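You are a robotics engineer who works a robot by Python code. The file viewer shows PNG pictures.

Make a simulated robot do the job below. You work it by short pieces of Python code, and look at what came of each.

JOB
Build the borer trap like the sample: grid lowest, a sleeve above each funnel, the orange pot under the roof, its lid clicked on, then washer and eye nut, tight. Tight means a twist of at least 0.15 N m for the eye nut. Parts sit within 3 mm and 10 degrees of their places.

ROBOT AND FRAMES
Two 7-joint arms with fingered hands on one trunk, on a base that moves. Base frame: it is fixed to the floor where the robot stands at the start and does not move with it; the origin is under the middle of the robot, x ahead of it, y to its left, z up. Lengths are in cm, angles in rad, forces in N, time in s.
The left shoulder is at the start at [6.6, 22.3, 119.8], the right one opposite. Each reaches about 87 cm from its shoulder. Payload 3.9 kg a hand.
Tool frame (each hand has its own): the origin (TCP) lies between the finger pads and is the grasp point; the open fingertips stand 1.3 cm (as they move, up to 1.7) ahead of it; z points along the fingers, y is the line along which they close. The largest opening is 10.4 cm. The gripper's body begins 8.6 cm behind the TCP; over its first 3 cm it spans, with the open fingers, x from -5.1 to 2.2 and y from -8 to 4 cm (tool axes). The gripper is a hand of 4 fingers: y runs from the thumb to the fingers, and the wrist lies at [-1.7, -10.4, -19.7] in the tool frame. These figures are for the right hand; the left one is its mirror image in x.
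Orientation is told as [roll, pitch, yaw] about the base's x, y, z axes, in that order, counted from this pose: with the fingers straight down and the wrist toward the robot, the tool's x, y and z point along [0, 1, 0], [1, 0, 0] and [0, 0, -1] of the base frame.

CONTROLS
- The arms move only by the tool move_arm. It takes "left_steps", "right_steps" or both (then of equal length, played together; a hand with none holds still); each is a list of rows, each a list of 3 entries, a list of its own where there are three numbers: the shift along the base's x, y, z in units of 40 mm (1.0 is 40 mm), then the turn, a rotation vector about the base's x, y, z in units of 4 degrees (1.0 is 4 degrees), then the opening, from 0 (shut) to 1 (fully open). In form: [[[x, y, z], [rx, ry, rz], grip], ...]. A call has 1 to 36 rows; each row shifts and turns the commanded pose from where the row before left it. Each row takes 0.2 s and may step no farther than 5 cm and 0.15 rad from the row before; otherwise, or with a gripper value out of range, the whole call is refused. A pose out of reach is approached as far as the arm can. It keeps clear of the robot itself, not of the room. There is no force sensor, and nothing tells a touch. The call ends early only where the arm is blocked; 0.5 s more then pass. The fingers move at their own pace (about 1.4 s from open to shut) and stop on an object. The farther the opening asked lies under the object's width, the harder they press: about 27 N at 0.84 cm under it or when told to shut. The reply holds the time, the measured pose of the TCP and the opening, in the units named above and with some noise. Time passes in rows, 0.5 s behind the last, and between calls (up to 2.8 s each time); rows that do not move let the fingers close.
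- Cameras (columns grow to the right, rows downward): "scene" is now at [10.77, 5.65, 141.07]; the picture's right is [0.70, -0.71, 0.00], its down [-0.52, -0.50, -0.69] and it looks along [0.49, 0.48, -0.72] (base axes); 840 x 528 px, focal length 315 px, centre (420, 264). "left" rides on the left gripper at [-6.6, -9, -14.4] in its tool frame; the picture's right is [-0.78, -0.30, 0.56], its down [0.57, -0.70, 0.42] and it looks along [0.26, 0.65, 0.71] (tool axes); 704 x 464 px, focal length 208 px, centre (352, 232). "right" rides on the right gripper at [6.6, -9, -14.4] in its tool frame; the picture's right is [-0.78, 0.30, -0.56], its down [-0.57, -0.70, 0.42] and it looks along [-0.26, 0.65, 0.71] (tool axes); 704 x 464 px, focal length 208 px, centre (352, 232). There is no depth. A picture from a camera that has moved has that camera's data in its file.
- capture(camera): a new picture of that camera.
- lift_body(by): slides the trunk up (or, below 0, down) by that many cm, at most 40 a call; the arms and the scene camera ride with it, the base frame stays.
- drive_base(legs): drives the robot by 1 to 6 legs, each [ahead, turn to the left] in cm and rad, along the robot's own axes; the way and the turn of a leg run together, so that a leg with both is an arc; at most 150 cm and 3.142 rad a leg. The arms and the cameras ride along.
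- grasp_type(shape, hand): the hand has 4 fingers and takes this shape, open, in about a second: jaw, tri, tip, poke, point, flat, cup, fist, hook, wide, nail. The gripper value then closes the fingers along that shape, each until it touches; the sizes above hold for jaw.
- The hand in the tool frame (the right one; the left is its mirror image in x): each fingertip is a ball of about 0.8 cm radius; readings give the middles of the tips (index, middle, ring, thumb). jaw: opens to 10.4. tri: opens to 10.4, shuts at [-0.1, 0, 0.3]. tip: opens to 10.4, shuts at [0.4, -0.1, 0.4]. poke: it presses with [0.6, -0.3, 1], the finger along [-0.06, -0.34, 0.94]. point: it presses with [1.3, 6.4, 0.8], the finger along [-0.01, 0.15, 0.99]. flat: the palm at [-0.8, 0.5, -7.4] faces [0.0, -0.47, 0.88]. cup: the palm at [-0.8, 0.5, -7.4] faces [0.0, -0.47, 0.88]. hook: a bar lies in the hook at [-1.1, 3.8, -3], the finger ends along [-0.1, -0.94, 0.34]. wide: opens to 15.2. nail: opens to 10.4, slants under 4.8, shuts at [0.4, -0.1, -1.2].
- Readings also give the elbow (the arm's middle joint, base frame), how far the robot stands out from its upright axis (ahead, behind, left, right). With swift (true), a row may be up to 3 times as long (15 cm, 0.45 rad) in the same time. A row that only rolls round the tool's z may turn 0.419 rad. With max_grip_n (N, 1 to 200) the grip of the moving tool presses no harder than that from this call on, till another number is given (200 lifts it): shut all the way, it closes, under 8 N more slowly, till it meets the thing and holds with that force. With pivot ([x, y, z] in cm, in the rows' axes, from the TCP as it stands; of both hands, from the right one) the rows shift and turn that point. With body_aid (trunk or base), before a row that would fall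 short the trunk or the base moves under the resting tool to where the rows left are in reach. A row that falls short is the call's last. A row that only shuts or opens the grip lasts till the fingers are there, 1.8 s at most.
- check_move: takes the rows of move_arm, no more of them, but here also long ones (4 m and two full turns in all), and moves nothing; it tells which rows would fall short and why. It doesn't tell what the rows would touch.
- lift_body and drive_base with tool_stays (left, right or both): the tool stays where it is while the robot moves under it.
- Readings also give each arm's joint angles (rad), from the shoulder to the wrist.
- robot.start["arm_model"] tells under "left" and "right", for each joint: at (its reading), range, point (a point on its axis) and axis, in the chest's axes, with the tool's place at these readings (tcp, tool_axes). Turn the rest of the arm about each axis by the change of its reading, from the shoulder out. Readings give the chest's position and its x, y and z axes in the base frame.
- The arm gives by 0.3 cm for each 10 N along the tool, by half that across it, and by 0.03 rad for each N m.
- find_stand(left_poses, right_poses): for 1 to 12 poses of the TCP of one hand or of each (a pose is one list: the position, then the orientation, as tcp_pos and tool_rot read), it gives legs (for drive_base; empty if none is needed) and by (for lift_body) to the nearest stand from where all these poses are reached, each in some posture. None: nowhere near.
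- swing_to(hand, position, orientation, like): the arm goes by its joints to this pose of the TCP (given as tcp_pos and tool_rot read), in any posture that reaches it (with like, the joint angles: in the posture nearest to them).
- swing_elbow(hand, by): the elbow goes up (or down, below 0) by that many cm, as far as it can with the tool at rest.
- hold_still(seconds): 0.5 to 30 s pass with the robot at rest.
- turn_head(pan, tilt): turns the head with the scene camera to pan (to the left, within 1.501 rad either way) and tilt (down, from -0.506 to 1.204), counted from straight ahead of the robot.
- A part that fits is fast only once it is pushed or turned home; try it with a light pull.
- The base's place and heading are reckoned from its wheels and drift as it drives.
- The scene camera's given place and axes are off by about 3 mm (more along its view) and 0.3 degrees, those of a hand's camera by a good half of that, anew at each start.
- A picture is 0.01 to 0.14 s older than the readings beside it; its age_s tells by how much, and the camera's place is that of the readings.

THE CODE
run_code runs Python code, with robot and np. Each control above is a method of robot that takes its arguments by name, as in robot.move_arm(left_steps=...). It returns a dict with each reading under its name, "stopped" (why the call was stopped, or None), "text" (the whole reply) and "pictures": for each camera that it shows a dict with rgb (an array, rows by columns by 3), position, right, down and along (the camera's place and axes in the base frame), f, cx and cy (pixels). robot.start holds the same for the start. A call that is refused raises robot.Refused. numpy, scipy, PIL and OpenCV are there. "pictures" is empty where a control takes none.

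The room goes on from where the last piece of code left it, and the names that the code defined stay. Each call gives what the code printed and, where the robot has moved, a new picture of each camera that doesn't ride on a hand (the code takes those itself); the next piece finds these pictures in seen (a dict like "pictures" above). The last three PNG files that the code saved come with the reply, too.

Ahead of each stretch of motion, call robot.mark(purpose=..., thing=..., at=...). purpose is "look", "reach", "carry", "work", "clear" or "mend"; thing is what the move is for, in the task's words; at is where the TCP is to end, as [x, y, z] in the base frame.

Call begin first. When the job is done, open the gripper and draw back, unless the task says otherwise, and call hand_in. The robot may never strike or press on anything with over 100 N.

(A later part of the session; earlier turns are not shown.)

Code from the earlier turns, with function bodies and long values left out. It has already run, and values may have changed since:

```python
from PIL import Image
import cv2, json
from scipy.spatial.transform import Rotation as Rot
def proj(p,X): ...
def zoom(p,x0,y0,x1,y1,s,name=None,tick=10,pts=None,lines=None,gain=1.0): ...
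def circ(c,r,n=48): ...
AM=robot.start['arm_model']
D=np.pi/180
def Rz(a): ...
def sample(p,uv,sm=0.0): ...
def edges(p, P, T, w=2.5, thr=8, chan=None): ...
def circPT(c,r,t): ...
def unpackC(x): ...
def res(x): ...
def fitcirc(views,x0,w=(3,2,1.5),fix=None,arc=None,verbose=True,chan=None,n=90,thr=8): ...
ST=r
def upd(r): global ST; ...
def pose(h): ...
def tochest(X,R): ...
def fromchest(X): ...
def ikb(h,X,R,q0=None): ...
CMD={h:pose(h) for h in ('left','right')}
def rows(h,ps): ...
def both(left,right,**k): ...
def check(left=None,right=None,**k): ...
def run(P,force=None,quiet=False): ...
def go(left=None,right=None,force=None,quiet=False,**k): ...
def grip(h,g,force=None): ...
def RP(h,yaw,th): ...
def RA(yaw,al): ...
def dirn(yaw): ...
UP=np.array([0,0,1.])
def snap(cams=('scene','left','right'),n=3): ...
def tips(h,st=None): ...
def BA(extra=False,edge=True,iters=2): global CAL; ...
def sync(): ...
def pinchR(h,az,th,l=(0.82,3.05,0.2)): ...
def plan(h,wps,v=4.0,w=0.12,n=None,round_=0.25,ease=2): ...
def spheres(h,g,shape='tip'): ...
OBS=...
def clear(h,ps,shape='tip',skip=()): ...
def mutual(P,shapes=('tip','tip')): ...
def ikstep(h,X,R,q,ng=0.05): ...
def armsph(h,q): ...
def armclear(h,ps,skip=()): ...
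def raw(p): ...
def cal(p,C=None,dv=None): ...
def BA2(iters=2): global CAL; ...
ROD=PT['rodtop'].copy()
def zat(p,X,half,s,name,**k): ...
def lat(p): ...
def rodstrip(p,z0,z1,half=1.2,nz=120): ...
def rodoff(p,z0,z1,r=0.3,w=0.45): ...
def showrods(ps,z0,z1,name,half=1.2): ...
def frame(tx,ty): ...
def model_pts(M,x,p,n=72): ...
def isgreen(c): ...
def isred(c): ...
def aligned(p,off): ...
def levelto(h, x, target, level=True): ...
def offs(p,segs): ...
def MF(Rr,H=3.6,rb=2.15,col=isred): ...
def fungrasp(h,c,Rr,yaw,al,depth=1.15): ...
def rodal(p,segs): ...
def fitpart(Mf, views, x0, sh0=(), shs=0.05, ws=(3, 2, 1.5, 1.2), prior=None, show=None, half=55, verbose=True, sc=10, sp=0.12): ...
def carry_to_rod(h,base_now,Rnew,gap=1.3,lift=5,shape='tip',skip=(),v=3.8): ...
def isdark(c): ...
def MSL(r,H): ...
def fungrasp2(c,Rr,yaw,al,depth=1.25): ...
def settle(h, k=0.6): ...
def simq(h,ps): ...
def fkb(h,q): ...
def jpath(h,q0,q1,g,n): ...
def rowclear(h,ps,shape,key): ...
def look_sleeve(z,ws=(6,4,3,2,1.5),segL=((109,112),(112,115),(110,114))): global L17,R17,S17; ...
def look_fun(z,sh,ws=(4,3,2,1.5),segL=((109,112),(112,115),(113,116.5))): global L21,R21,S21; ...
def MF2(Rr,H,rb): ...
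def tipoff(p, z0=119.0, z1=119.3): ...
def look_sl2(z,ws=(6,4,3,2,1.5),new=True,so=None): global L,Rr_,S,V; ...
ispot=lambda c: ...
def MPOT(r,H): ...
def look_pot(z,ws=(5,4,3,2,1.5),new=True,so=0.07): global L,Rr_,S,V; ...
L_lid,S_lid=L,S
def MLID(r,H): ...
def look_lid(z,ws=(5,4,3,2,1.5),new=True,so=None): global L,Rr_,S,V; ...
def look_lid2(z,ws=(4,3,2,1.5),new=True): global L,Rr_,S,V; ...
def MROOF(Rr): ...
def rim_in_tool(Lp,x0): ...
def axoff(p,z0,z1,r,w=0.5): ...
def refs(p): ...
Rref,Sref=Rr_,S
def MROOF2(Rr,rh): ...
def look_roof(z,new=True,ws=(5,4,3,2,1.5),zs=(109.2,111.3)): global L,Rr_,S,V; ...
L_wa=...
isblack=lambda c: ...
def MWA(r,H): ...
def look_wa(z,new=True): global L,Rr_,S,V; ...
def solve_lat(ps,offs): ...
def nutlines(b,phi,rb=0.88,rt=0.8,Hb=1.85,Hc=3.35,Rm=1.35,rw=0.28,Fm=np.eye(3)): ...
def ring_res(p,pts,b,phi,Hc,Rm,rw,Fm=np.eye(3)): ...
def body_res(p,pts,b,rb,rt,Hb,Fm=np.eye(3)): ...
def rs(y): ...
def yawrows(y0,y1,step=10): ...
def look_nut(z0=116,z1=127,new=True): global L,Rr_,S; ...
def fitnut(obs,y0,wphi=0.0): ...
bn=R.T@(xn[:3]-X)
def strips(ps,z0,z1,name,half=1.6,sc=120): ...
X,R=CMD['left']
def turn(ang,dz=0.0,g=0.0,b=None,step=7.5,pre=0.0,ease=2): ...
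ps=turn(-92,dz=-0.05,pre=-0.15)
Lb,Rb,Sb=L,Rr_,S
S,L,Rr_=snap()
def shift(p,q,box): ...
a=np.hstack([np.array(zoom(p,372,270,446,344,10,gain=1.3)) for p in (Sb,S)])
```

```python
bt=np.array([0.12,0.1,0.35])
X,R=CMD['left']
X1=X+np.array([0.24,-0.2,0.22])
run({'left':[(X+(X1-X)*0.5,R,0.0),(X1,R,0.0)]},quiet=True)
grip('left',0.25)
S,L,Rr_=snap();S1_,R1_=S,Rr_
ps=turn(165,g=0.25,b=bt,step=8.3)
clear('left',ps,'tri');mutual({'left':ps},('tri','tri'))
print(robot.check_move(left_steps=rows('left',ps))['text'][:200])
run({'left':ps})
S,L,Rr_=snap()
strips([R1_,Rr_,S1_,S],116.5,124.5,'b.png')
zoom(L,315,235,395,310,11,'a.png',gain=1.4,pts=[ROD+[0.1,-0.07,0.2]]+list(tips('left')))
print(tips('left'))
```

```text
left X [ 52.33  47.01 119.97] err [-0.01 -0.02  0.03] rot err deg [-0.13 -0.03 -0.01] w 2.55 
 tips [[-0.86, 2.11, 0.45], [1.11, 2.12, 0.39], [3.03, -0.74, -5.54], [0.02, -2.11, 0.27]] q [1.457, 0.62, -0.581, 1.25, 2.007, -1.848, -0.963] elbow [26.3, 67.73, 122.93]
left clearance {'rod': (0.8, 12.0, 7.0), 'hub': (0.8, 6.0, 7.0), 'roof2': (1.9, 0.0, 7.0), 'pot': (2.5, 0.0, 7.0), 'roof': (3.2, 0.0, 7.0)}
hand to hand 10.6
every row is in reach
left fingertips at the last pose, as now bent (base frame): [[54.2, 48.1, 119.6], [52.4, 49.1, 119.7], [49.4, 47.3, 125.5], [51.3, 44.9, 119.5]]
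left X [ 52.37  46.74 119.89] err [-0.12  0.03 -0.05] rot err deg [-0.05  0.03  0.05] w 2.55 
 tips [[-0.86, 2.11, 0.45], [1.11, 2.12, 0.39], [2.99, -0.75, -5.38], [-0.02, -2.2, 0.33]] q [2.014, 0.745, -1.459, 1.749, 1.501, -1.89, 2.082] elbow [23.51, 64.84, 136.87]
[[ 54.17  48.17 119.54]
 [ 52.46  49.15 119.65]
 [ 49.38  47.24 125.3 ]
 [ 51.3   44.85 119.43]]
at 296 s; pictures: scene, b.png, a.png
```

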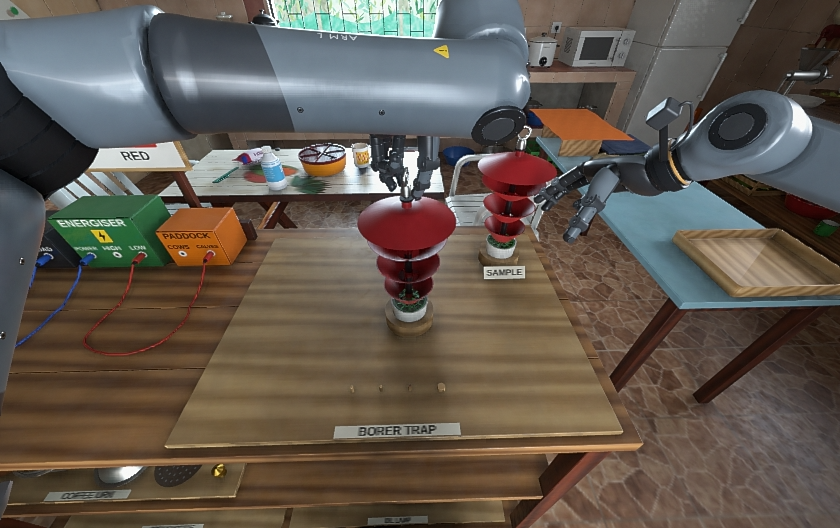

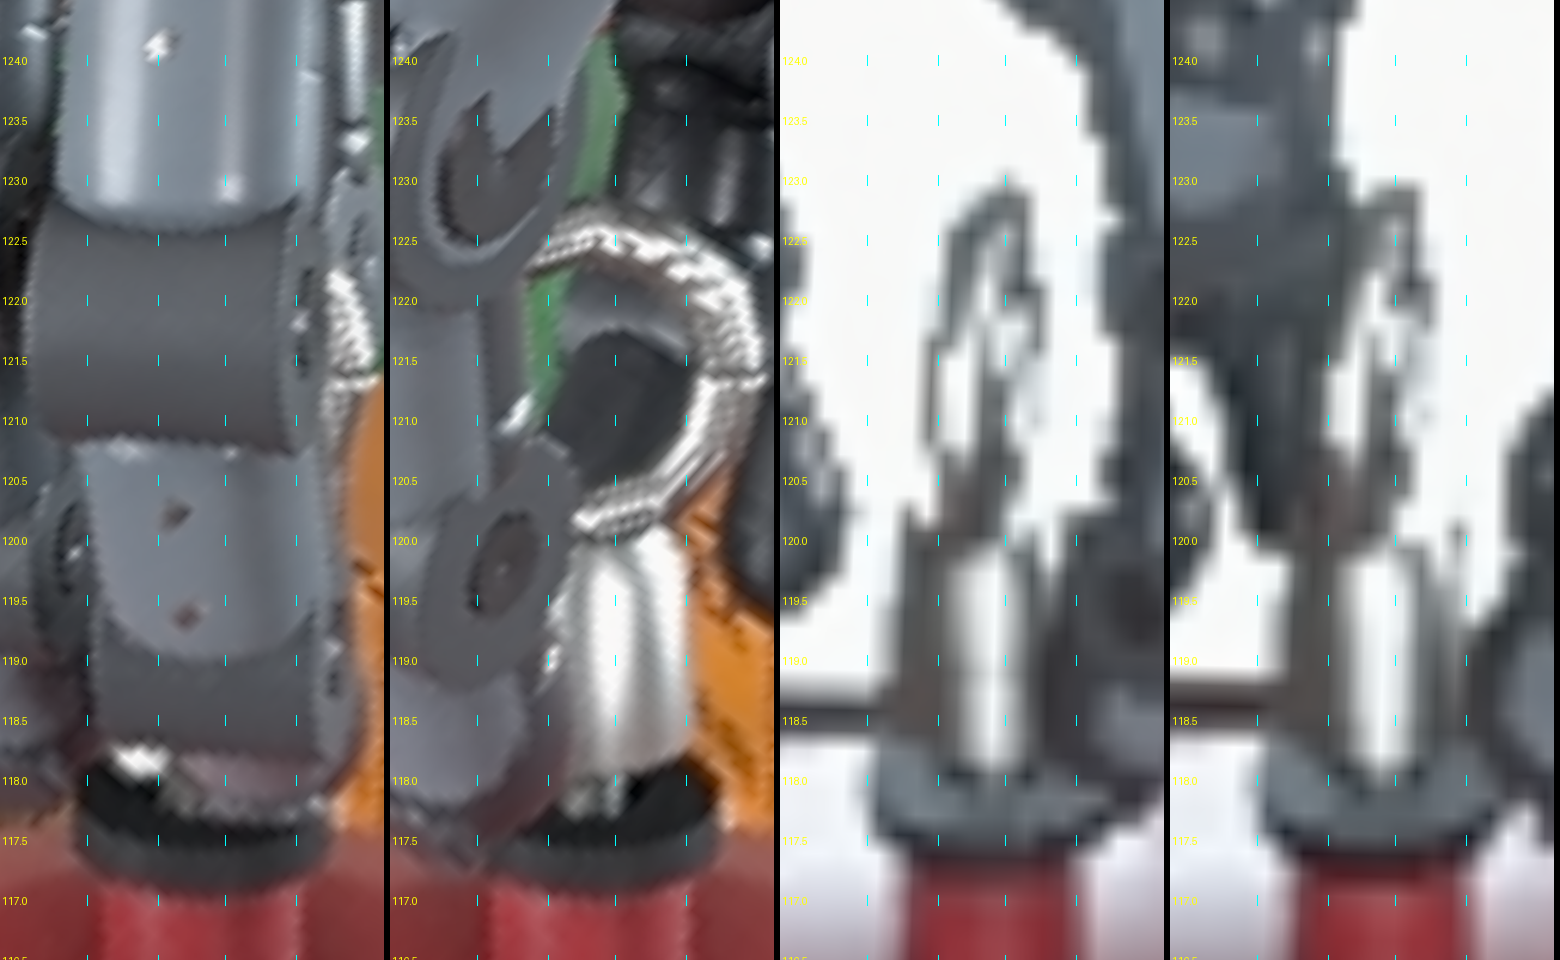

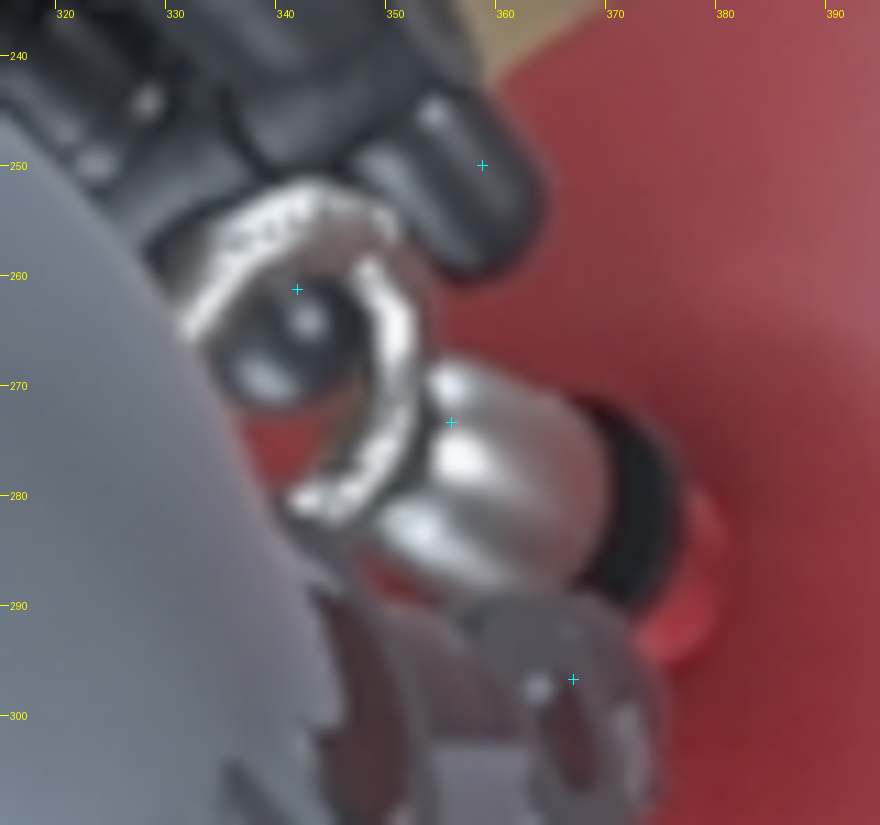

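```python
Sb,Rb=S,Rr_
grip('left',0.0,15)
S,L,Rr_=snap();Lb=L
ps=turn(-180,dz=-0.1,pre=-0.08,b=bt,step=8.0)
robot.mark(purpose='work',thing='eye nut',at=ps[-1][0].tolist())
run({'left':ps})
S,L,Rr_=snap()
strips([Rb,Rr_,Sb,S],116.5,124.5,'b.png')
a=np.hstack([np.array(zoom(p,320,240,385,305,10,gain=1.4)) for p in (Lb,L)]);Image.fromarray(a).save('a.png')
a=np.hstack([np.array(zoom(p,372,270,446,344,10,gain=1.3)) for p in (Sb,S)]);Image.fromarray(a).save('c.png')
```

```text
left X [ 52.39  46.76 119.85] err [-0.1   0.05 -0.09] rot err deg [-0.21 -0.01 -0.13] w 0.82 
 tips [[-0.84, 1.04, 0.43], [1.14, 0.93, 0.38], [2.93, -0.75, -5.92], [-0.05, -1.3, 0.2]] q [2.012, 0.745, -1.459, 1.749, 1.499, -1.89, 2.08] elbow [23.76, 64.67, 137.06]
left X [ 52.36  47.03 119.95] err [-0.02 -0.02  0.19] rot err deg [-0.11 -0.07 -0.19] w 0.66 
 tips [[-0.75, 0.89, 0.47], [1.14, 0.93, 0.38], [2.96, -0.36, -6.5], [-0.08, -1.31, 0.24]] q [1.684, 0.639, -0.942, 1.025, 2.302, -1.885, -1.326] elbow [26.57, 65.77, 128.74]
at 303 s; pictures: scene, b.png, a.png, c.png
```

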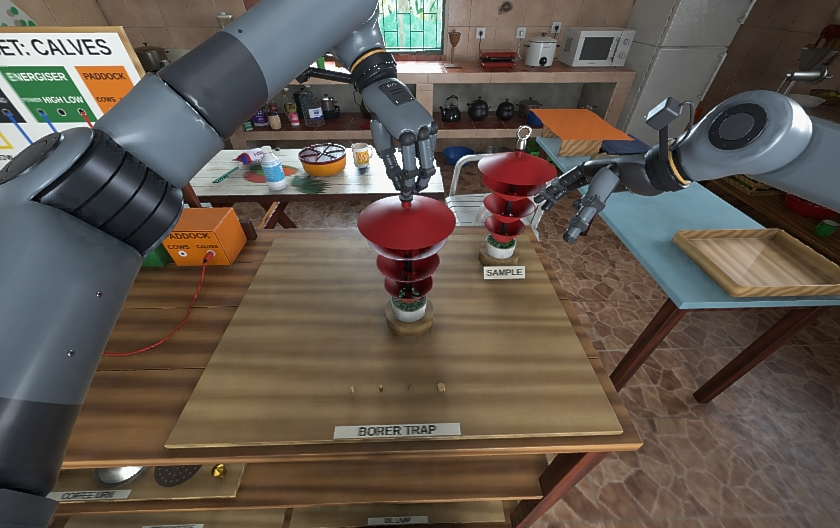

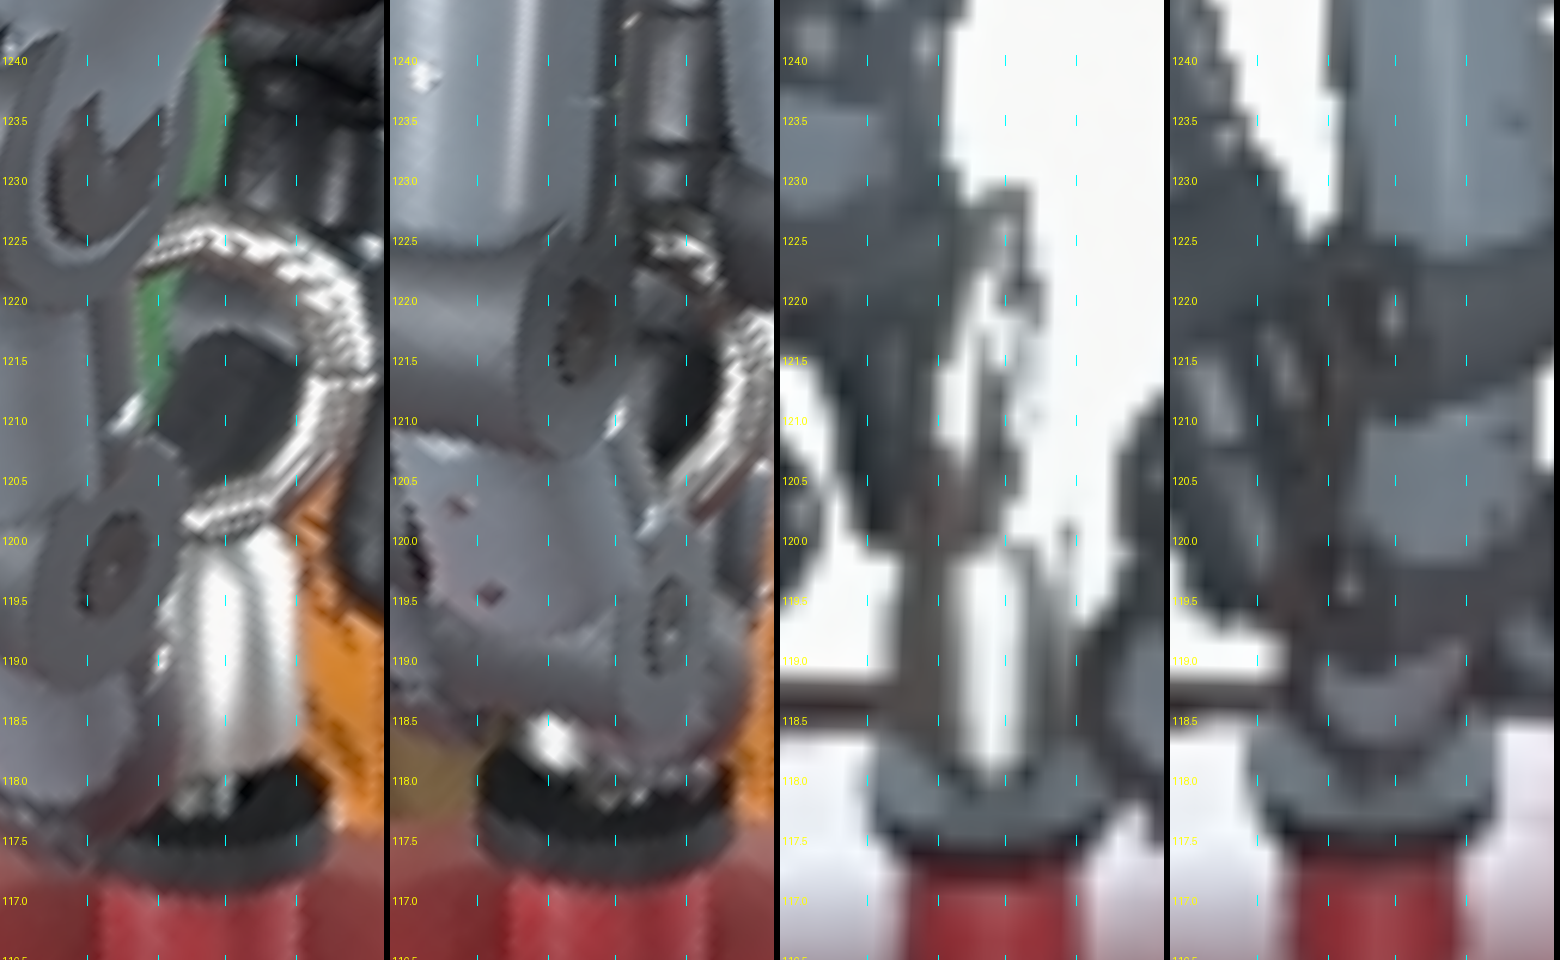

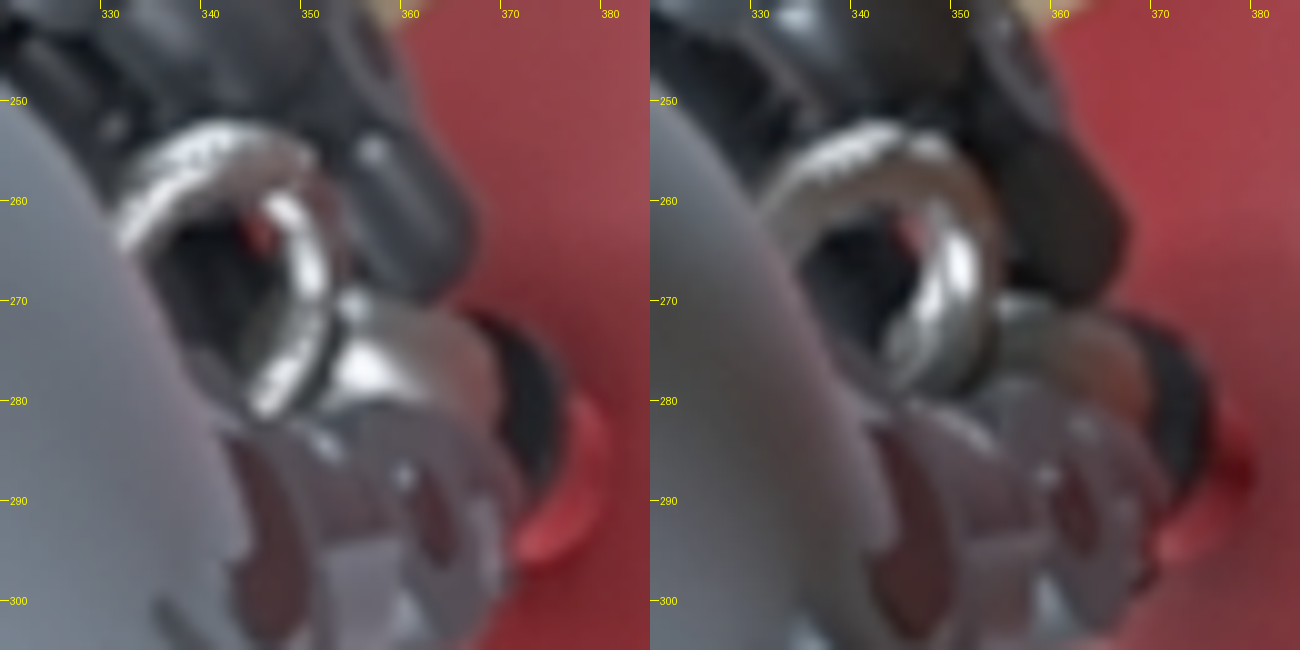

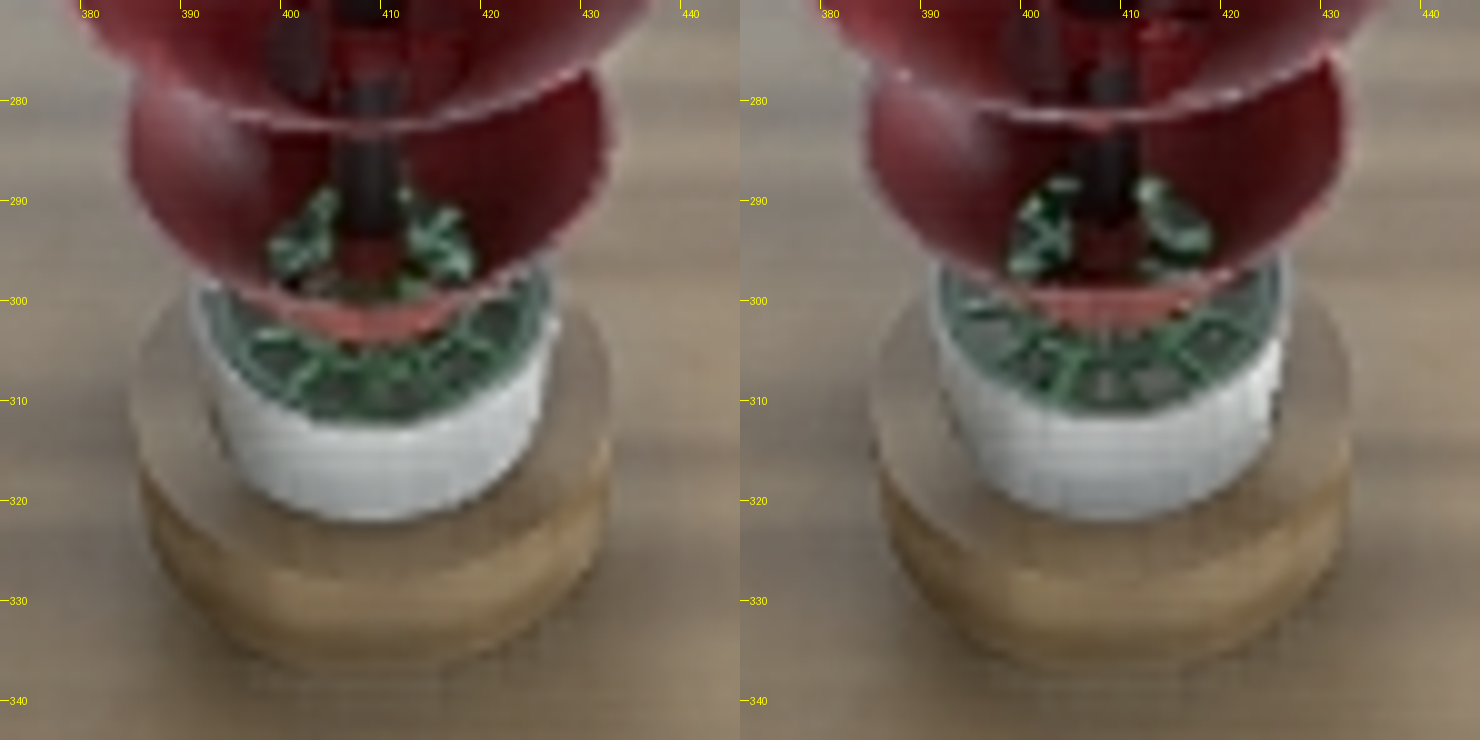

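```python
a=np.hstack([np.array(zoom(p,175,235,285,335,7,gain=1.6)) for p in (Rb,Rr_)]);Image.fromarray(a).save('a.png')
def topview(p,z,r=4.2,sc=60):
    g=np.linspace(-r,r,int(2*r*sc));xx,yy=np.meshgrid(g,g);Pw=np.stack([ROD[0]+0.1-yy,ROD[1]-0.05-xx,np.full_like(xx,z)],-1)
    uv=proj(p,Pw).astype(np.float32)-0.5;a=cv2.remap(p['rgb'],uv[...,0],uv[...,1],cv2.INTER_CUBIC);return (255*(a/255.)**(1/1.6)).astype(np.uint8)
Image.fromarray(np.vstack([np.hstack([topview(p,z,3.2,70) for p in (Rref,Rb,Rr_)]) for z in (102.4,96.8)])).save('b.png')
a=np.hstack([np.array(zoom(p,365,235,450,320,8,gain=1.6)) for p in (Sb,S)]);Image.fromarray(a).save('c.png')
```

```text
at 303 s; pictures: a.png, b.png, c.png
```

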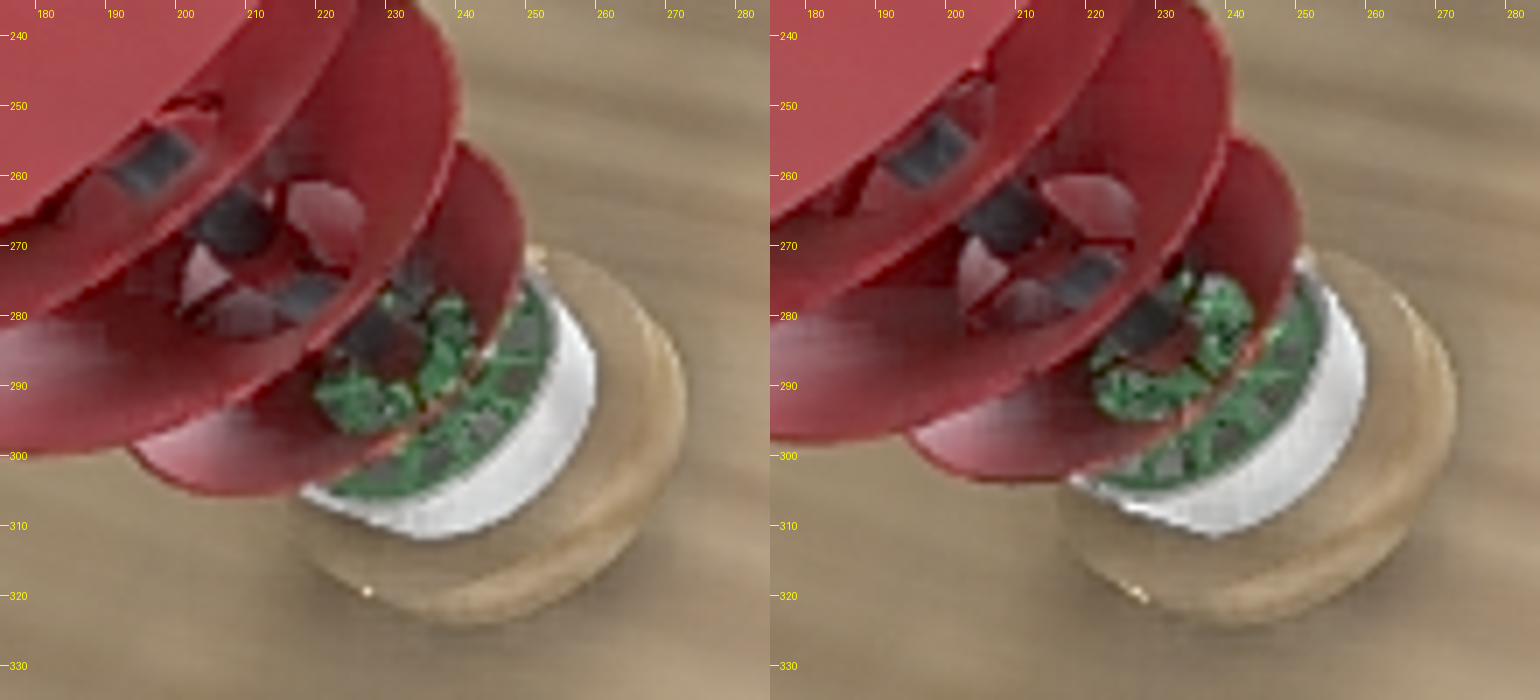

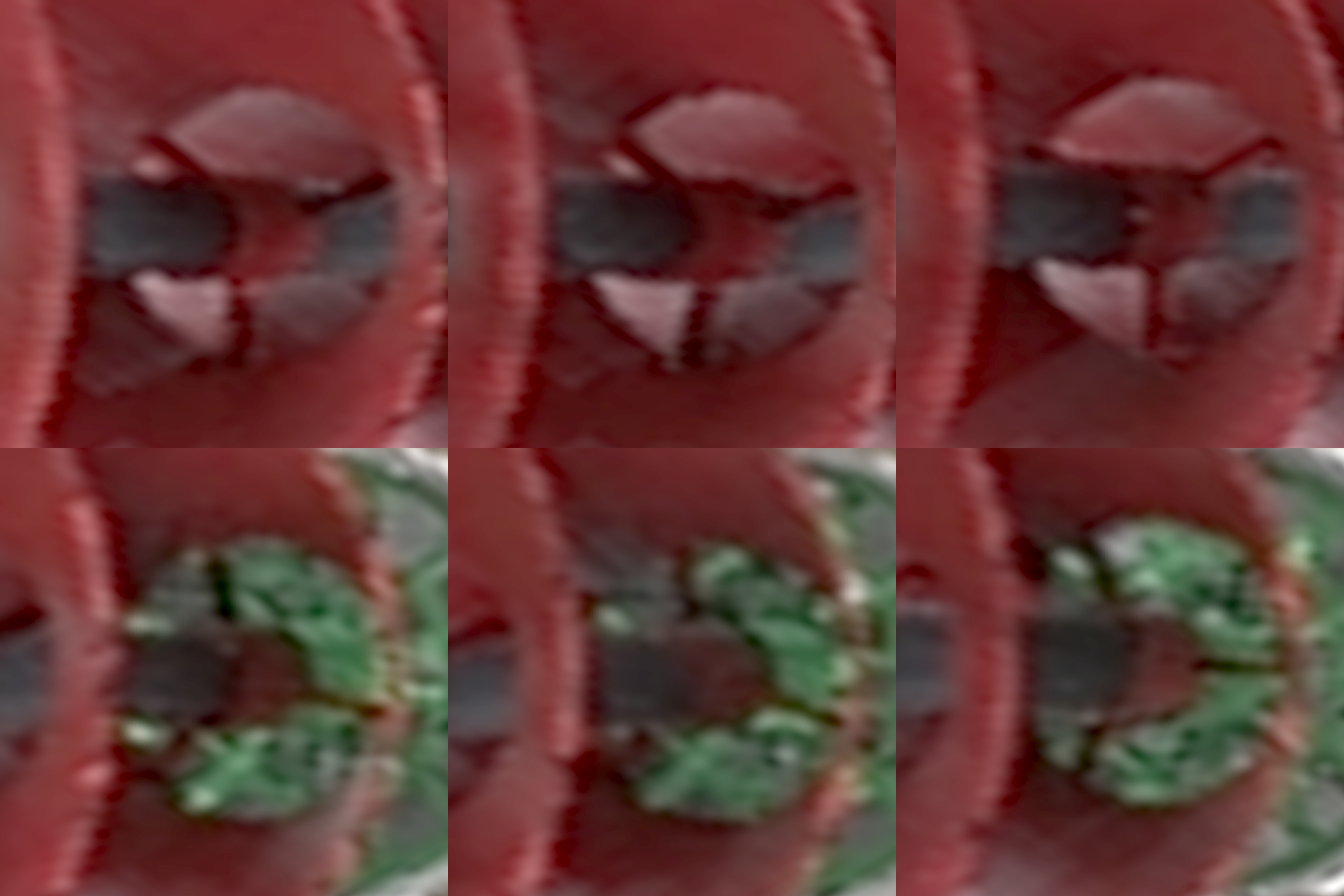

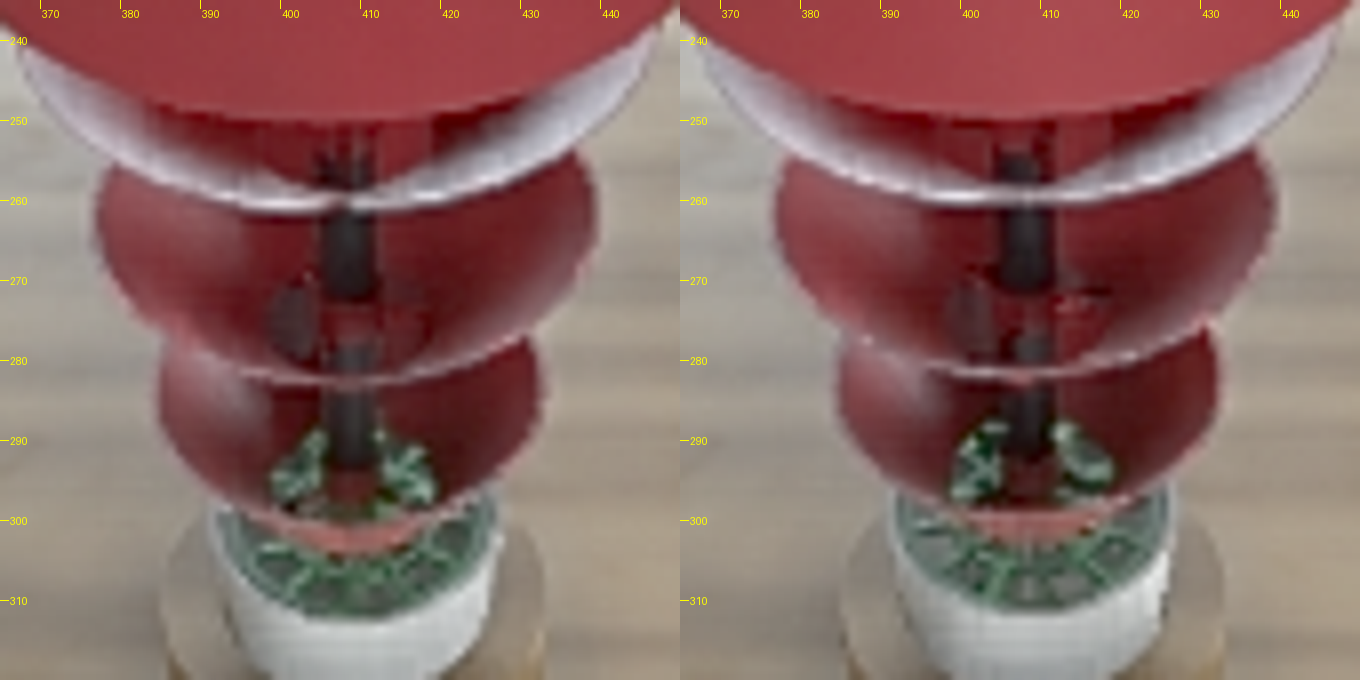

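```python
iswhite=lambda c:(c.min(1)>120)&(c.max(1)-c.min(1)<28)
def MCUP(rt,rb,H): 
    k=(rt-rb)/H;n=np.array([1,-k])/np.hypot(1,k)
    return {'circ':[(rb,0,(0,-1),tuple(n),'sil')],'line':[(rb+0.2*k,0.2,rt-0.3*k,H-0.3,20)],'col':iswhite,'mid':H/2,'excl':True,'thr':4}
cupv=[L_lid,L_wa,Rb,Sb]
xc=fitpart(MCUP,cupv,[*ROD[:2],91.8,0,0],(3.65,3.3,3.7),shs=np.array([0.3,0.3,0.01]),ws=(5,4,3,2),show='a.png',half=(80,55,40,30),prior=(np.array([*ROD[:2],91.8,0,0]),np.array([1,1,0.5,0.003,0.003])))
zoom(L_lid,435,40,615,205,6,'b.png',lines=[circ([*xc[:2],95.5],3.65),circ([*xc[:2],xc[2]],3.3),circ([*xc[:2],91.8],5)])
def RS(az,be):
    u=np.array([np.cos(az*D),np.sin(az*D),0]);z=u*np.cos(be*D)-UP*np.sin(be*D);x=u*np.sin(be*D)+UP*np.cos(be*D);return np.stack([x,np.cross(z,x),z],1)
rgR=np.array(AM['right']['range']);print(rgR.T)
for az in (30,45,60,75,90,105):
    q=np.array(ST['right_joint angles']);X0,R0_=CMD['right'];Xg=np.array([*xc[:2],94.0]);Rg=RS(az,30)
    for t in np.linspace(0,1,12)[1:]: q=ikstep('right',X0+(Xg-X0)*t,Rot.from_rotvec(t*Rot.from_matrix(Rg@R0_.T).as_rotvec()).as_matrix()@R0_,q)
    Xf,Rf=fkb('right',q);C,rr=armsph('right',q)
    print(az,q.round(2),'err',np.linalg.norm(Xf-Xg).round(2),'margin',np.minimum(q-rgR[:,0],rgR[:,1]-q).min().round(2),'elbow',C[0].round(0),'wrist',C[-1].round(0))
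```

```text
base [52.39 46.93 91.8 ] rel rod [0.2, -0.097, -27.581] tilt deg [0.06 0.02] shape [3.71 3.31 3.7 ] sd [0.01 0.03 0.14] [0.16 0.17]
  views [ 0.03  0.18  0.06 -0.06 -0.09 -0.05  0.02 -0.04 -0.07  0.01  0.03  0.04] [(40, 0.09), (21, 0.06), (51, 0.49), (29, 0.08)]
[[-1.15 -0.4  -2.57  0.03 -2.86 -2.01 -3.  ]
 [ 2.97  2.57  2.57  2.51  2.86  2.01  3.  ]]
30 [ 1.32  0.42 -1.46  1.73 -2.86  1.91  0.04] err 0.0 margin 0.0 elbow [ 41.  16. 115.] wrist [ 34.  15. 116.]
45 [ 1.39  0.58 -1.57  1.89 -2.86  1.66  0.03] err 0.14 margin 0.0 elbow [ 42.  12. 118.] wrist [ 34.  12. 119.]
60 [ 1.39  0.76 -1.6   2.02 -2.86  1.38 -0.05] err 2.2 margin 0.0 elbow [ 41.   7. 120.] wrist [ 34.   8. 120.]
75 [ 0.82  0.89 -1.06  2.07 -2.86  0.99 -0.64] err 3.67 margin 0.0 elbow [ 36.  -2. 109.] wrist [ 30.   1. 112.]
90 [ 0.72  0.95 -0.94  1.95 -2.8   0.58 -1.03] err 0.0 margin 0.07 elbow [ 34.  -4. 108.] wrist [ 29.  -0. 111.]
105 [ 0.89  1.02 -1.18  1.71 -1.97  0.16 -1.81] err 0.0 margin 0.8 elbow [ 36.  -4. 112.] wrist [ 30.  -0. 114.]
at 303 s; pictures: b.png
```

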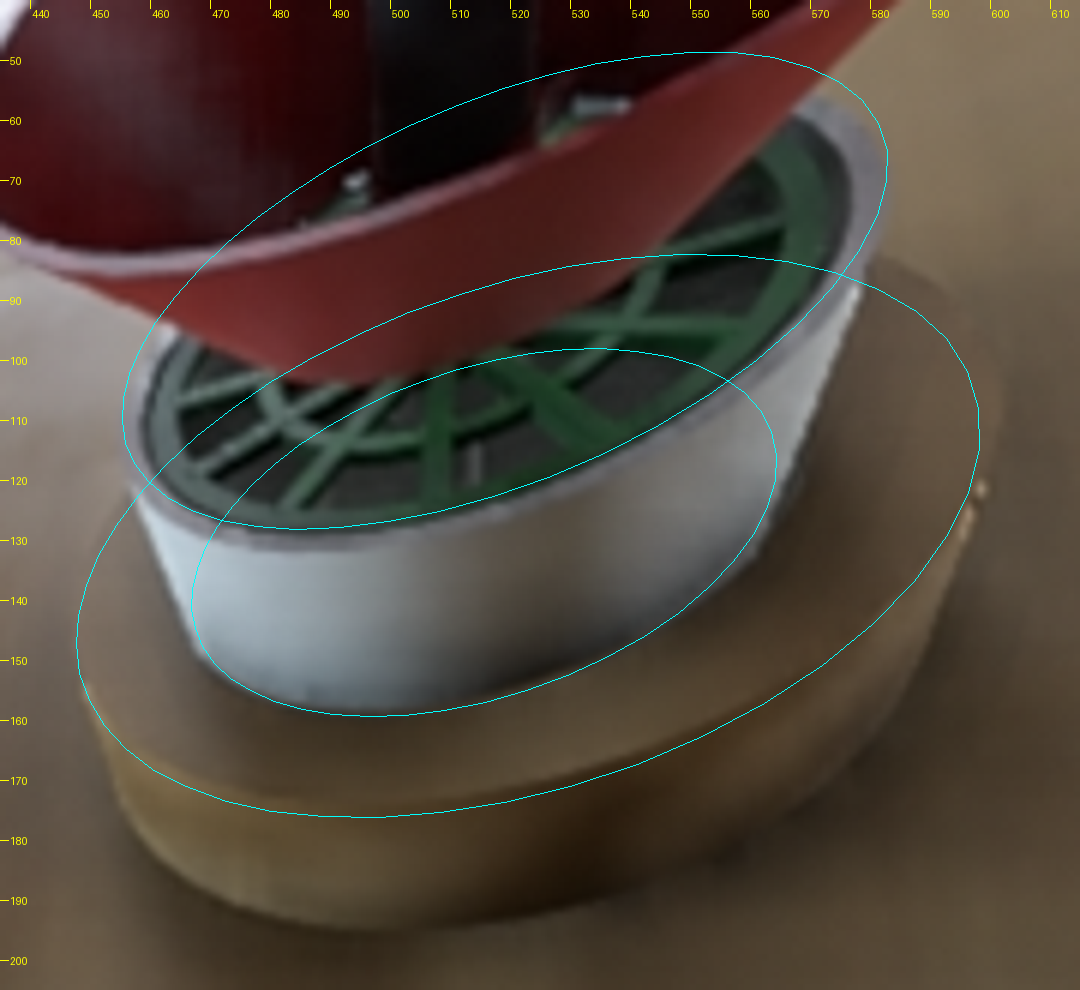

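```python
CUP=np.array([52.36,46.94,94.1])
OBS['stand']=(CUP[0],CUP[1],5.1,89,92.05);OBS['cup']=(CUP[0],CUP[1],3.6,89,95.35)
OBS['f1']=(CUP[0],CUP[1],4.8,99.2,99.7);OBS['f1b']=(CUP[0],CUP[1],3.9,97.9,99.7);OBS['f1c']=(CUP[0],CUP[1],3,96.5,99.7)
AZ=100;Rc=RS(AZ,30);uC=np.array([np.cos(AZ*D),np.sin(AZ*D),0])
Xc=CUP-0.7*uC+UP*0.15
for t in ([1.1,4.3,0.35],[-1.1,4.3,0.4],[0,-4.3,0.25]): print((Xc+Rc@np.array(t)-CUP*[1,1,0]).round(2))
Xcp=Xc-uC*6.5+UP*1.5
sync()
wr=[(np.array([56.5,29,102]),Rc,None),(Xcp,Rc,None)]
Pr=plan('right',wr,v=3.5)
clear('right',Pr,'tri');armclear('right',Pr);simq('right',Pr)
clear('right',[(Xc,Rc,1.0)],'tri');clear('right',[(Xc,Rc,0.68)],'tri')
print(robot.check_move(right_steps=rows('right',Pr+[(Xcp+(Xc-Xcp)*t,Rc,1.0) for t in (0.33,0.66,1)]))['text'][:400])
```

```text
[ 4.21  0.9  95.03]
[ 4.39 -0.14 93.1 ]
[-4.15 -1.22 94.12]
right clearance {'sample': (4.0, 0.0, 2.0), 'f1': (4.0, 9.0, 0.0), 'stand': (4.2, 9.0, 19.0), 'f1b': (4.2, 9.0, 0.0), 'cup': (4.3, 9.0, 0.0), 'board': (4.3, 9.0, 17.0), 'f1c': (4.8, 9.0, 0.0)}
right arm clearance {'board': (5.6, 9.0, 7.0)} q [ 0.93  1.27 -1.42  1.86 -1.   -0.11 -2.7 ] margin 0.0 elbow [ 33.62  -8.78 116.73]
[ 1.04  1.68 -0.96  1.78 -1.    0.81 -2.64] [ 57.92  24.36 113.88]
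[ 0.96  1.69 -0.97  1.82 -0.95  0.69 -2.68] [ 57.67  25.16 111.83]
[ 0.83  1.68 -0.97  1.88 -0.85  0.5  -2.77] [ 57.31  26.36 108.76]
[ 0.66  1.63 -0.92  1.92 -0.73  0.33 -2.92] [ 56.94  27.56 105.69]
[ 0.47  1.5  -0.79  1.92 -0.73  0.25 -3.  ] [ 56.5   29.08 102.79]
[ 0.47  1.41 -0.84  1.91 -0.8   0.17 -2.98] [ 55.85  31.46 100.6 ]
[ 0.59  1.37 -0.99  1.9  -0.9   0.1  -2.88] [55.1  34.25 98.98]
[ 0.75  1.33 -1.18  1.89 -0.98  0.   -2.77] [54.36 37.05 97.36]
[ 0.87  1.29 -1.34  1.87 -1.   -0.07 -2.71] [53.86 38.92 96.29]
[ 0.93  1.27 -1.42  1.86 -1.   -0.11 -2.7 ] [53.61 39.85 95.75]
right clearance {'stand': (0.3, 0.0, 18.0), 'f1': (0.6, 0.0, 3.0), 'cup': (1.1, 0.0, 18.0), 'f1b': (1.2, 0.0, 3.0), 'f1c': (2.1, 0.0, 3.0), 'board': (2.8, 0.0, 17.0), 'f2': (3.3, 0.0, 4.0), 'rod': (4.5, 0.0, 18.0), 'f3': (5.2, 0.0, 15.0)}
right clearance {'cup': (-0.2, 0.0, 0.0), 'stand': (0.1, 0.0, 19.0), 'f1': (0.6, 0.0, 3.0), 'f1b': (1.2, 0.0, 3.0), 'f1c': (1.2, 0.0, 0.0), 'board': (2.8, 0.0, 17.0), 'rod': (3.0, 0.0, 7.0), 'f2': (3.3, 0.0, 4.0), 'f3': (5.2, 0.0, 15.0)}
every row is in reach
right fingertips at the last pose, as now bent (base frame): [[58.1, 48.0, 95.1], [58.4, 47.0, 93.1], [52.8, 39.9, 94.4], [46.5, 45.2, 94.2]]
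at 303 s; pictures: scene
```

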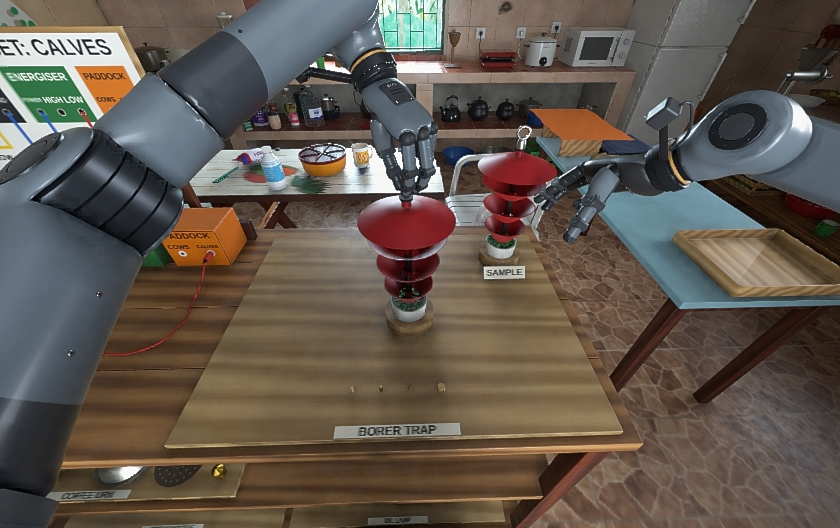

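```python
def tryR(AZ,be,azm,bem,Xm):
    Rc=RS(AZ,be);uC=np.array([np.cos(AZ*D),np.sin(AZ*D),0]);Xc=CUP-0.7*uC+UP*0.15;Xcp=Xc-uC*6.5+UP*1.5
    Pr=plan('right',[(np.array(Xm,float),RS(azm,bem),None),(Xcp,Rc,None),(Xc,Rc,None)],v=3.0)
    q=np.array(ST['right_joint angles']);Q=[]
    for X_,R_,g in Pr: q=ikstep('right',X_,R_,q);Q.append(q)
    Q=np.array(Q);print(AZ,be,azm,bem,'margin',np.minimum(Q-rgR[:,0],rgR[:,1]-Q).min().round(2),'max step',np.abs(np.diff(Q,axis=0)).max().round(2),'j6',Q[:,5].round(2).tolist(),'end',Q[-1].round(2));return Pr
for a in ((100,30,88,42,[55,32,103]),(92,30,85,42,[54,32,103]),(85,30,85,42,[53,32,103]),(110,30,90,45,[56,33,103]),(95,30,80,40,[54,32,102])):
    Pr=tryR(*a);print(robot.check_move(right_steps=rows('right',Pr))['text'][:120])
```

```text
100 30 88 42 margin 0.41 max step 0.33 j6 [0.83, 0.73, 0.6, 0.5, 0.44, 0.43, 0.39, 0.3, 0.2, 0.15, 0.24, 0.29, 0.31] end [ 0.78  1.02 -1.02  1.81 -2.36  0.31 -1.45]
every row is in reach
right fingertips at the last pose, as now bent (base frame): [[58.1, 48.0, 95.1], [58.4, 47.0, 93.
92 30 85 42 margin 0.12 max step 0.39 j6 [0.83, 0.73, 0.6, 0.5, 0.47, 0.5, 0.51, 0.47, 0.43, 0.42, 0.47, 0.51, 0.52] end [ 0.75  1.   -0.97  1.95 -2.74  0.52 -1.04]
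every row is in reach
right fingertips at the last pose, as now bent (base frame): [[58.2, 47.2, 95.1], [58.3, 46.1, 93.
85 30 85 42 margin 0.0 max step 0.39 j6 [0.83, 0.73, 0.59, 0.5, 0.47, 0.52, 0.57, 0.6, 0.61, 0.63, 0.67, 0.7, 0.71] end [ 0.65  0.92 -0.87  2.01 -2.86  0.71 -0.98]
every row is in reach
right fingertips at the last pose, as now bent (base frame): [[58.2, 46.5, 95.1], [58.2, 45.4, 93.
110 30 90 45 margin 0.1 max step 0.58 j6 [0.84, 0.75, 0.64, 0.55, 0.5, 0.46, 0.37, 0.2, 0.21, 0.29, 0.24, 0.2, 0.18] end [ 0.76  0.98 -1.11  1.65 -1.24  0.18 -2.68]
every row is in reach
right fingertips at the last pose, as now bent (base frame): [[57.8, 49.0, 95.1], [58.2, 48.0, 93.
95 30 80 40 margin 0.19 max step 0.44 j6 [0.82, 0.72, 0.58, 0.49, 0.49, 0.56, 0.58, 0.49, 0.39, 0.33, 0.39, 0.42, 0.44] end [ 0.81  1.02 -1.03  1.91 -2.68  0.44 -1.08]
every row is in reach
right fingertips at the last pose, as now bent (base frame): [[58.1, 47.5, 95.1], [58.3, 46.4, 93.
at 303 s; pictures: scene
```

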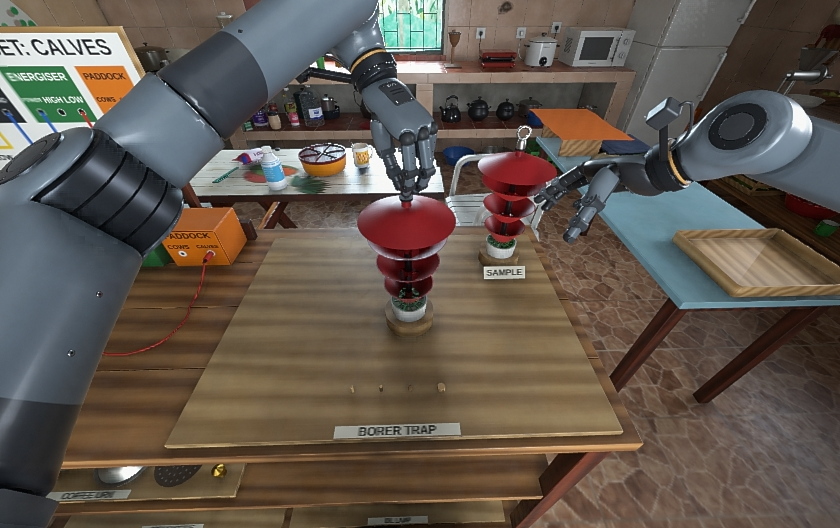

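```python
X,R=CMD['left']
run({'left':[(X+UP*0.12,R,0.0)]},quiet=True)
grip('left',0.25)
ps=turn(180,g=0.25,b=bt,step=8.3)
run({'left':ps})
S,L,Rr_=snap()
strips([Rb,Rr_,Sb,S],116.5,124.5,'b.png')
S2_,R2_,L2_=S,Rr_,L
zoom(L,315,235,395,310,11,'a.png',gain=1.4)
Image.fromarray(np.vstack([np.hstack([topview(p,z,3.2,70) for p in (Rref,Rb,Rr_)]) for z in (102.4,96.8)])).save('c.png')
```

```text
left X [ 52.35  47.01 119.99] err [-0.01 -0.02 -0.08] rot err deg [ 0.1  -0.06 -0.06] w 2.64 
 tips [[-0.9, 2.1, 0.35], [1.19, 2.08, 0.42], [2.97, -0.69, -5.59], [0.04, -2.15, 0.32]] q [1.686, 0.639, -0.942, 1.021, 2.302, -1.887, -1.325] elbow [26.63, 65.19, 128.87]
left X [ 52.4   46.56 119.99] err [-0.06 -0.13 -0.08] rot err deg [-0.03 -0.05  0.13] w 2.68 
 tips [[-0.9, 2.1, 0.35], [1.19, 2.08, 0.42], [2.98, -0.71, -5.45], [0.04, -2.15, 0.32]] q [2.138, 0.745, -1.597, 1.744, 1.593, -1.789, 2.079] elbow [22.18, 63.46, 139.78]
at 311 s; pictures: scene, b.png, a.png, c.png
```

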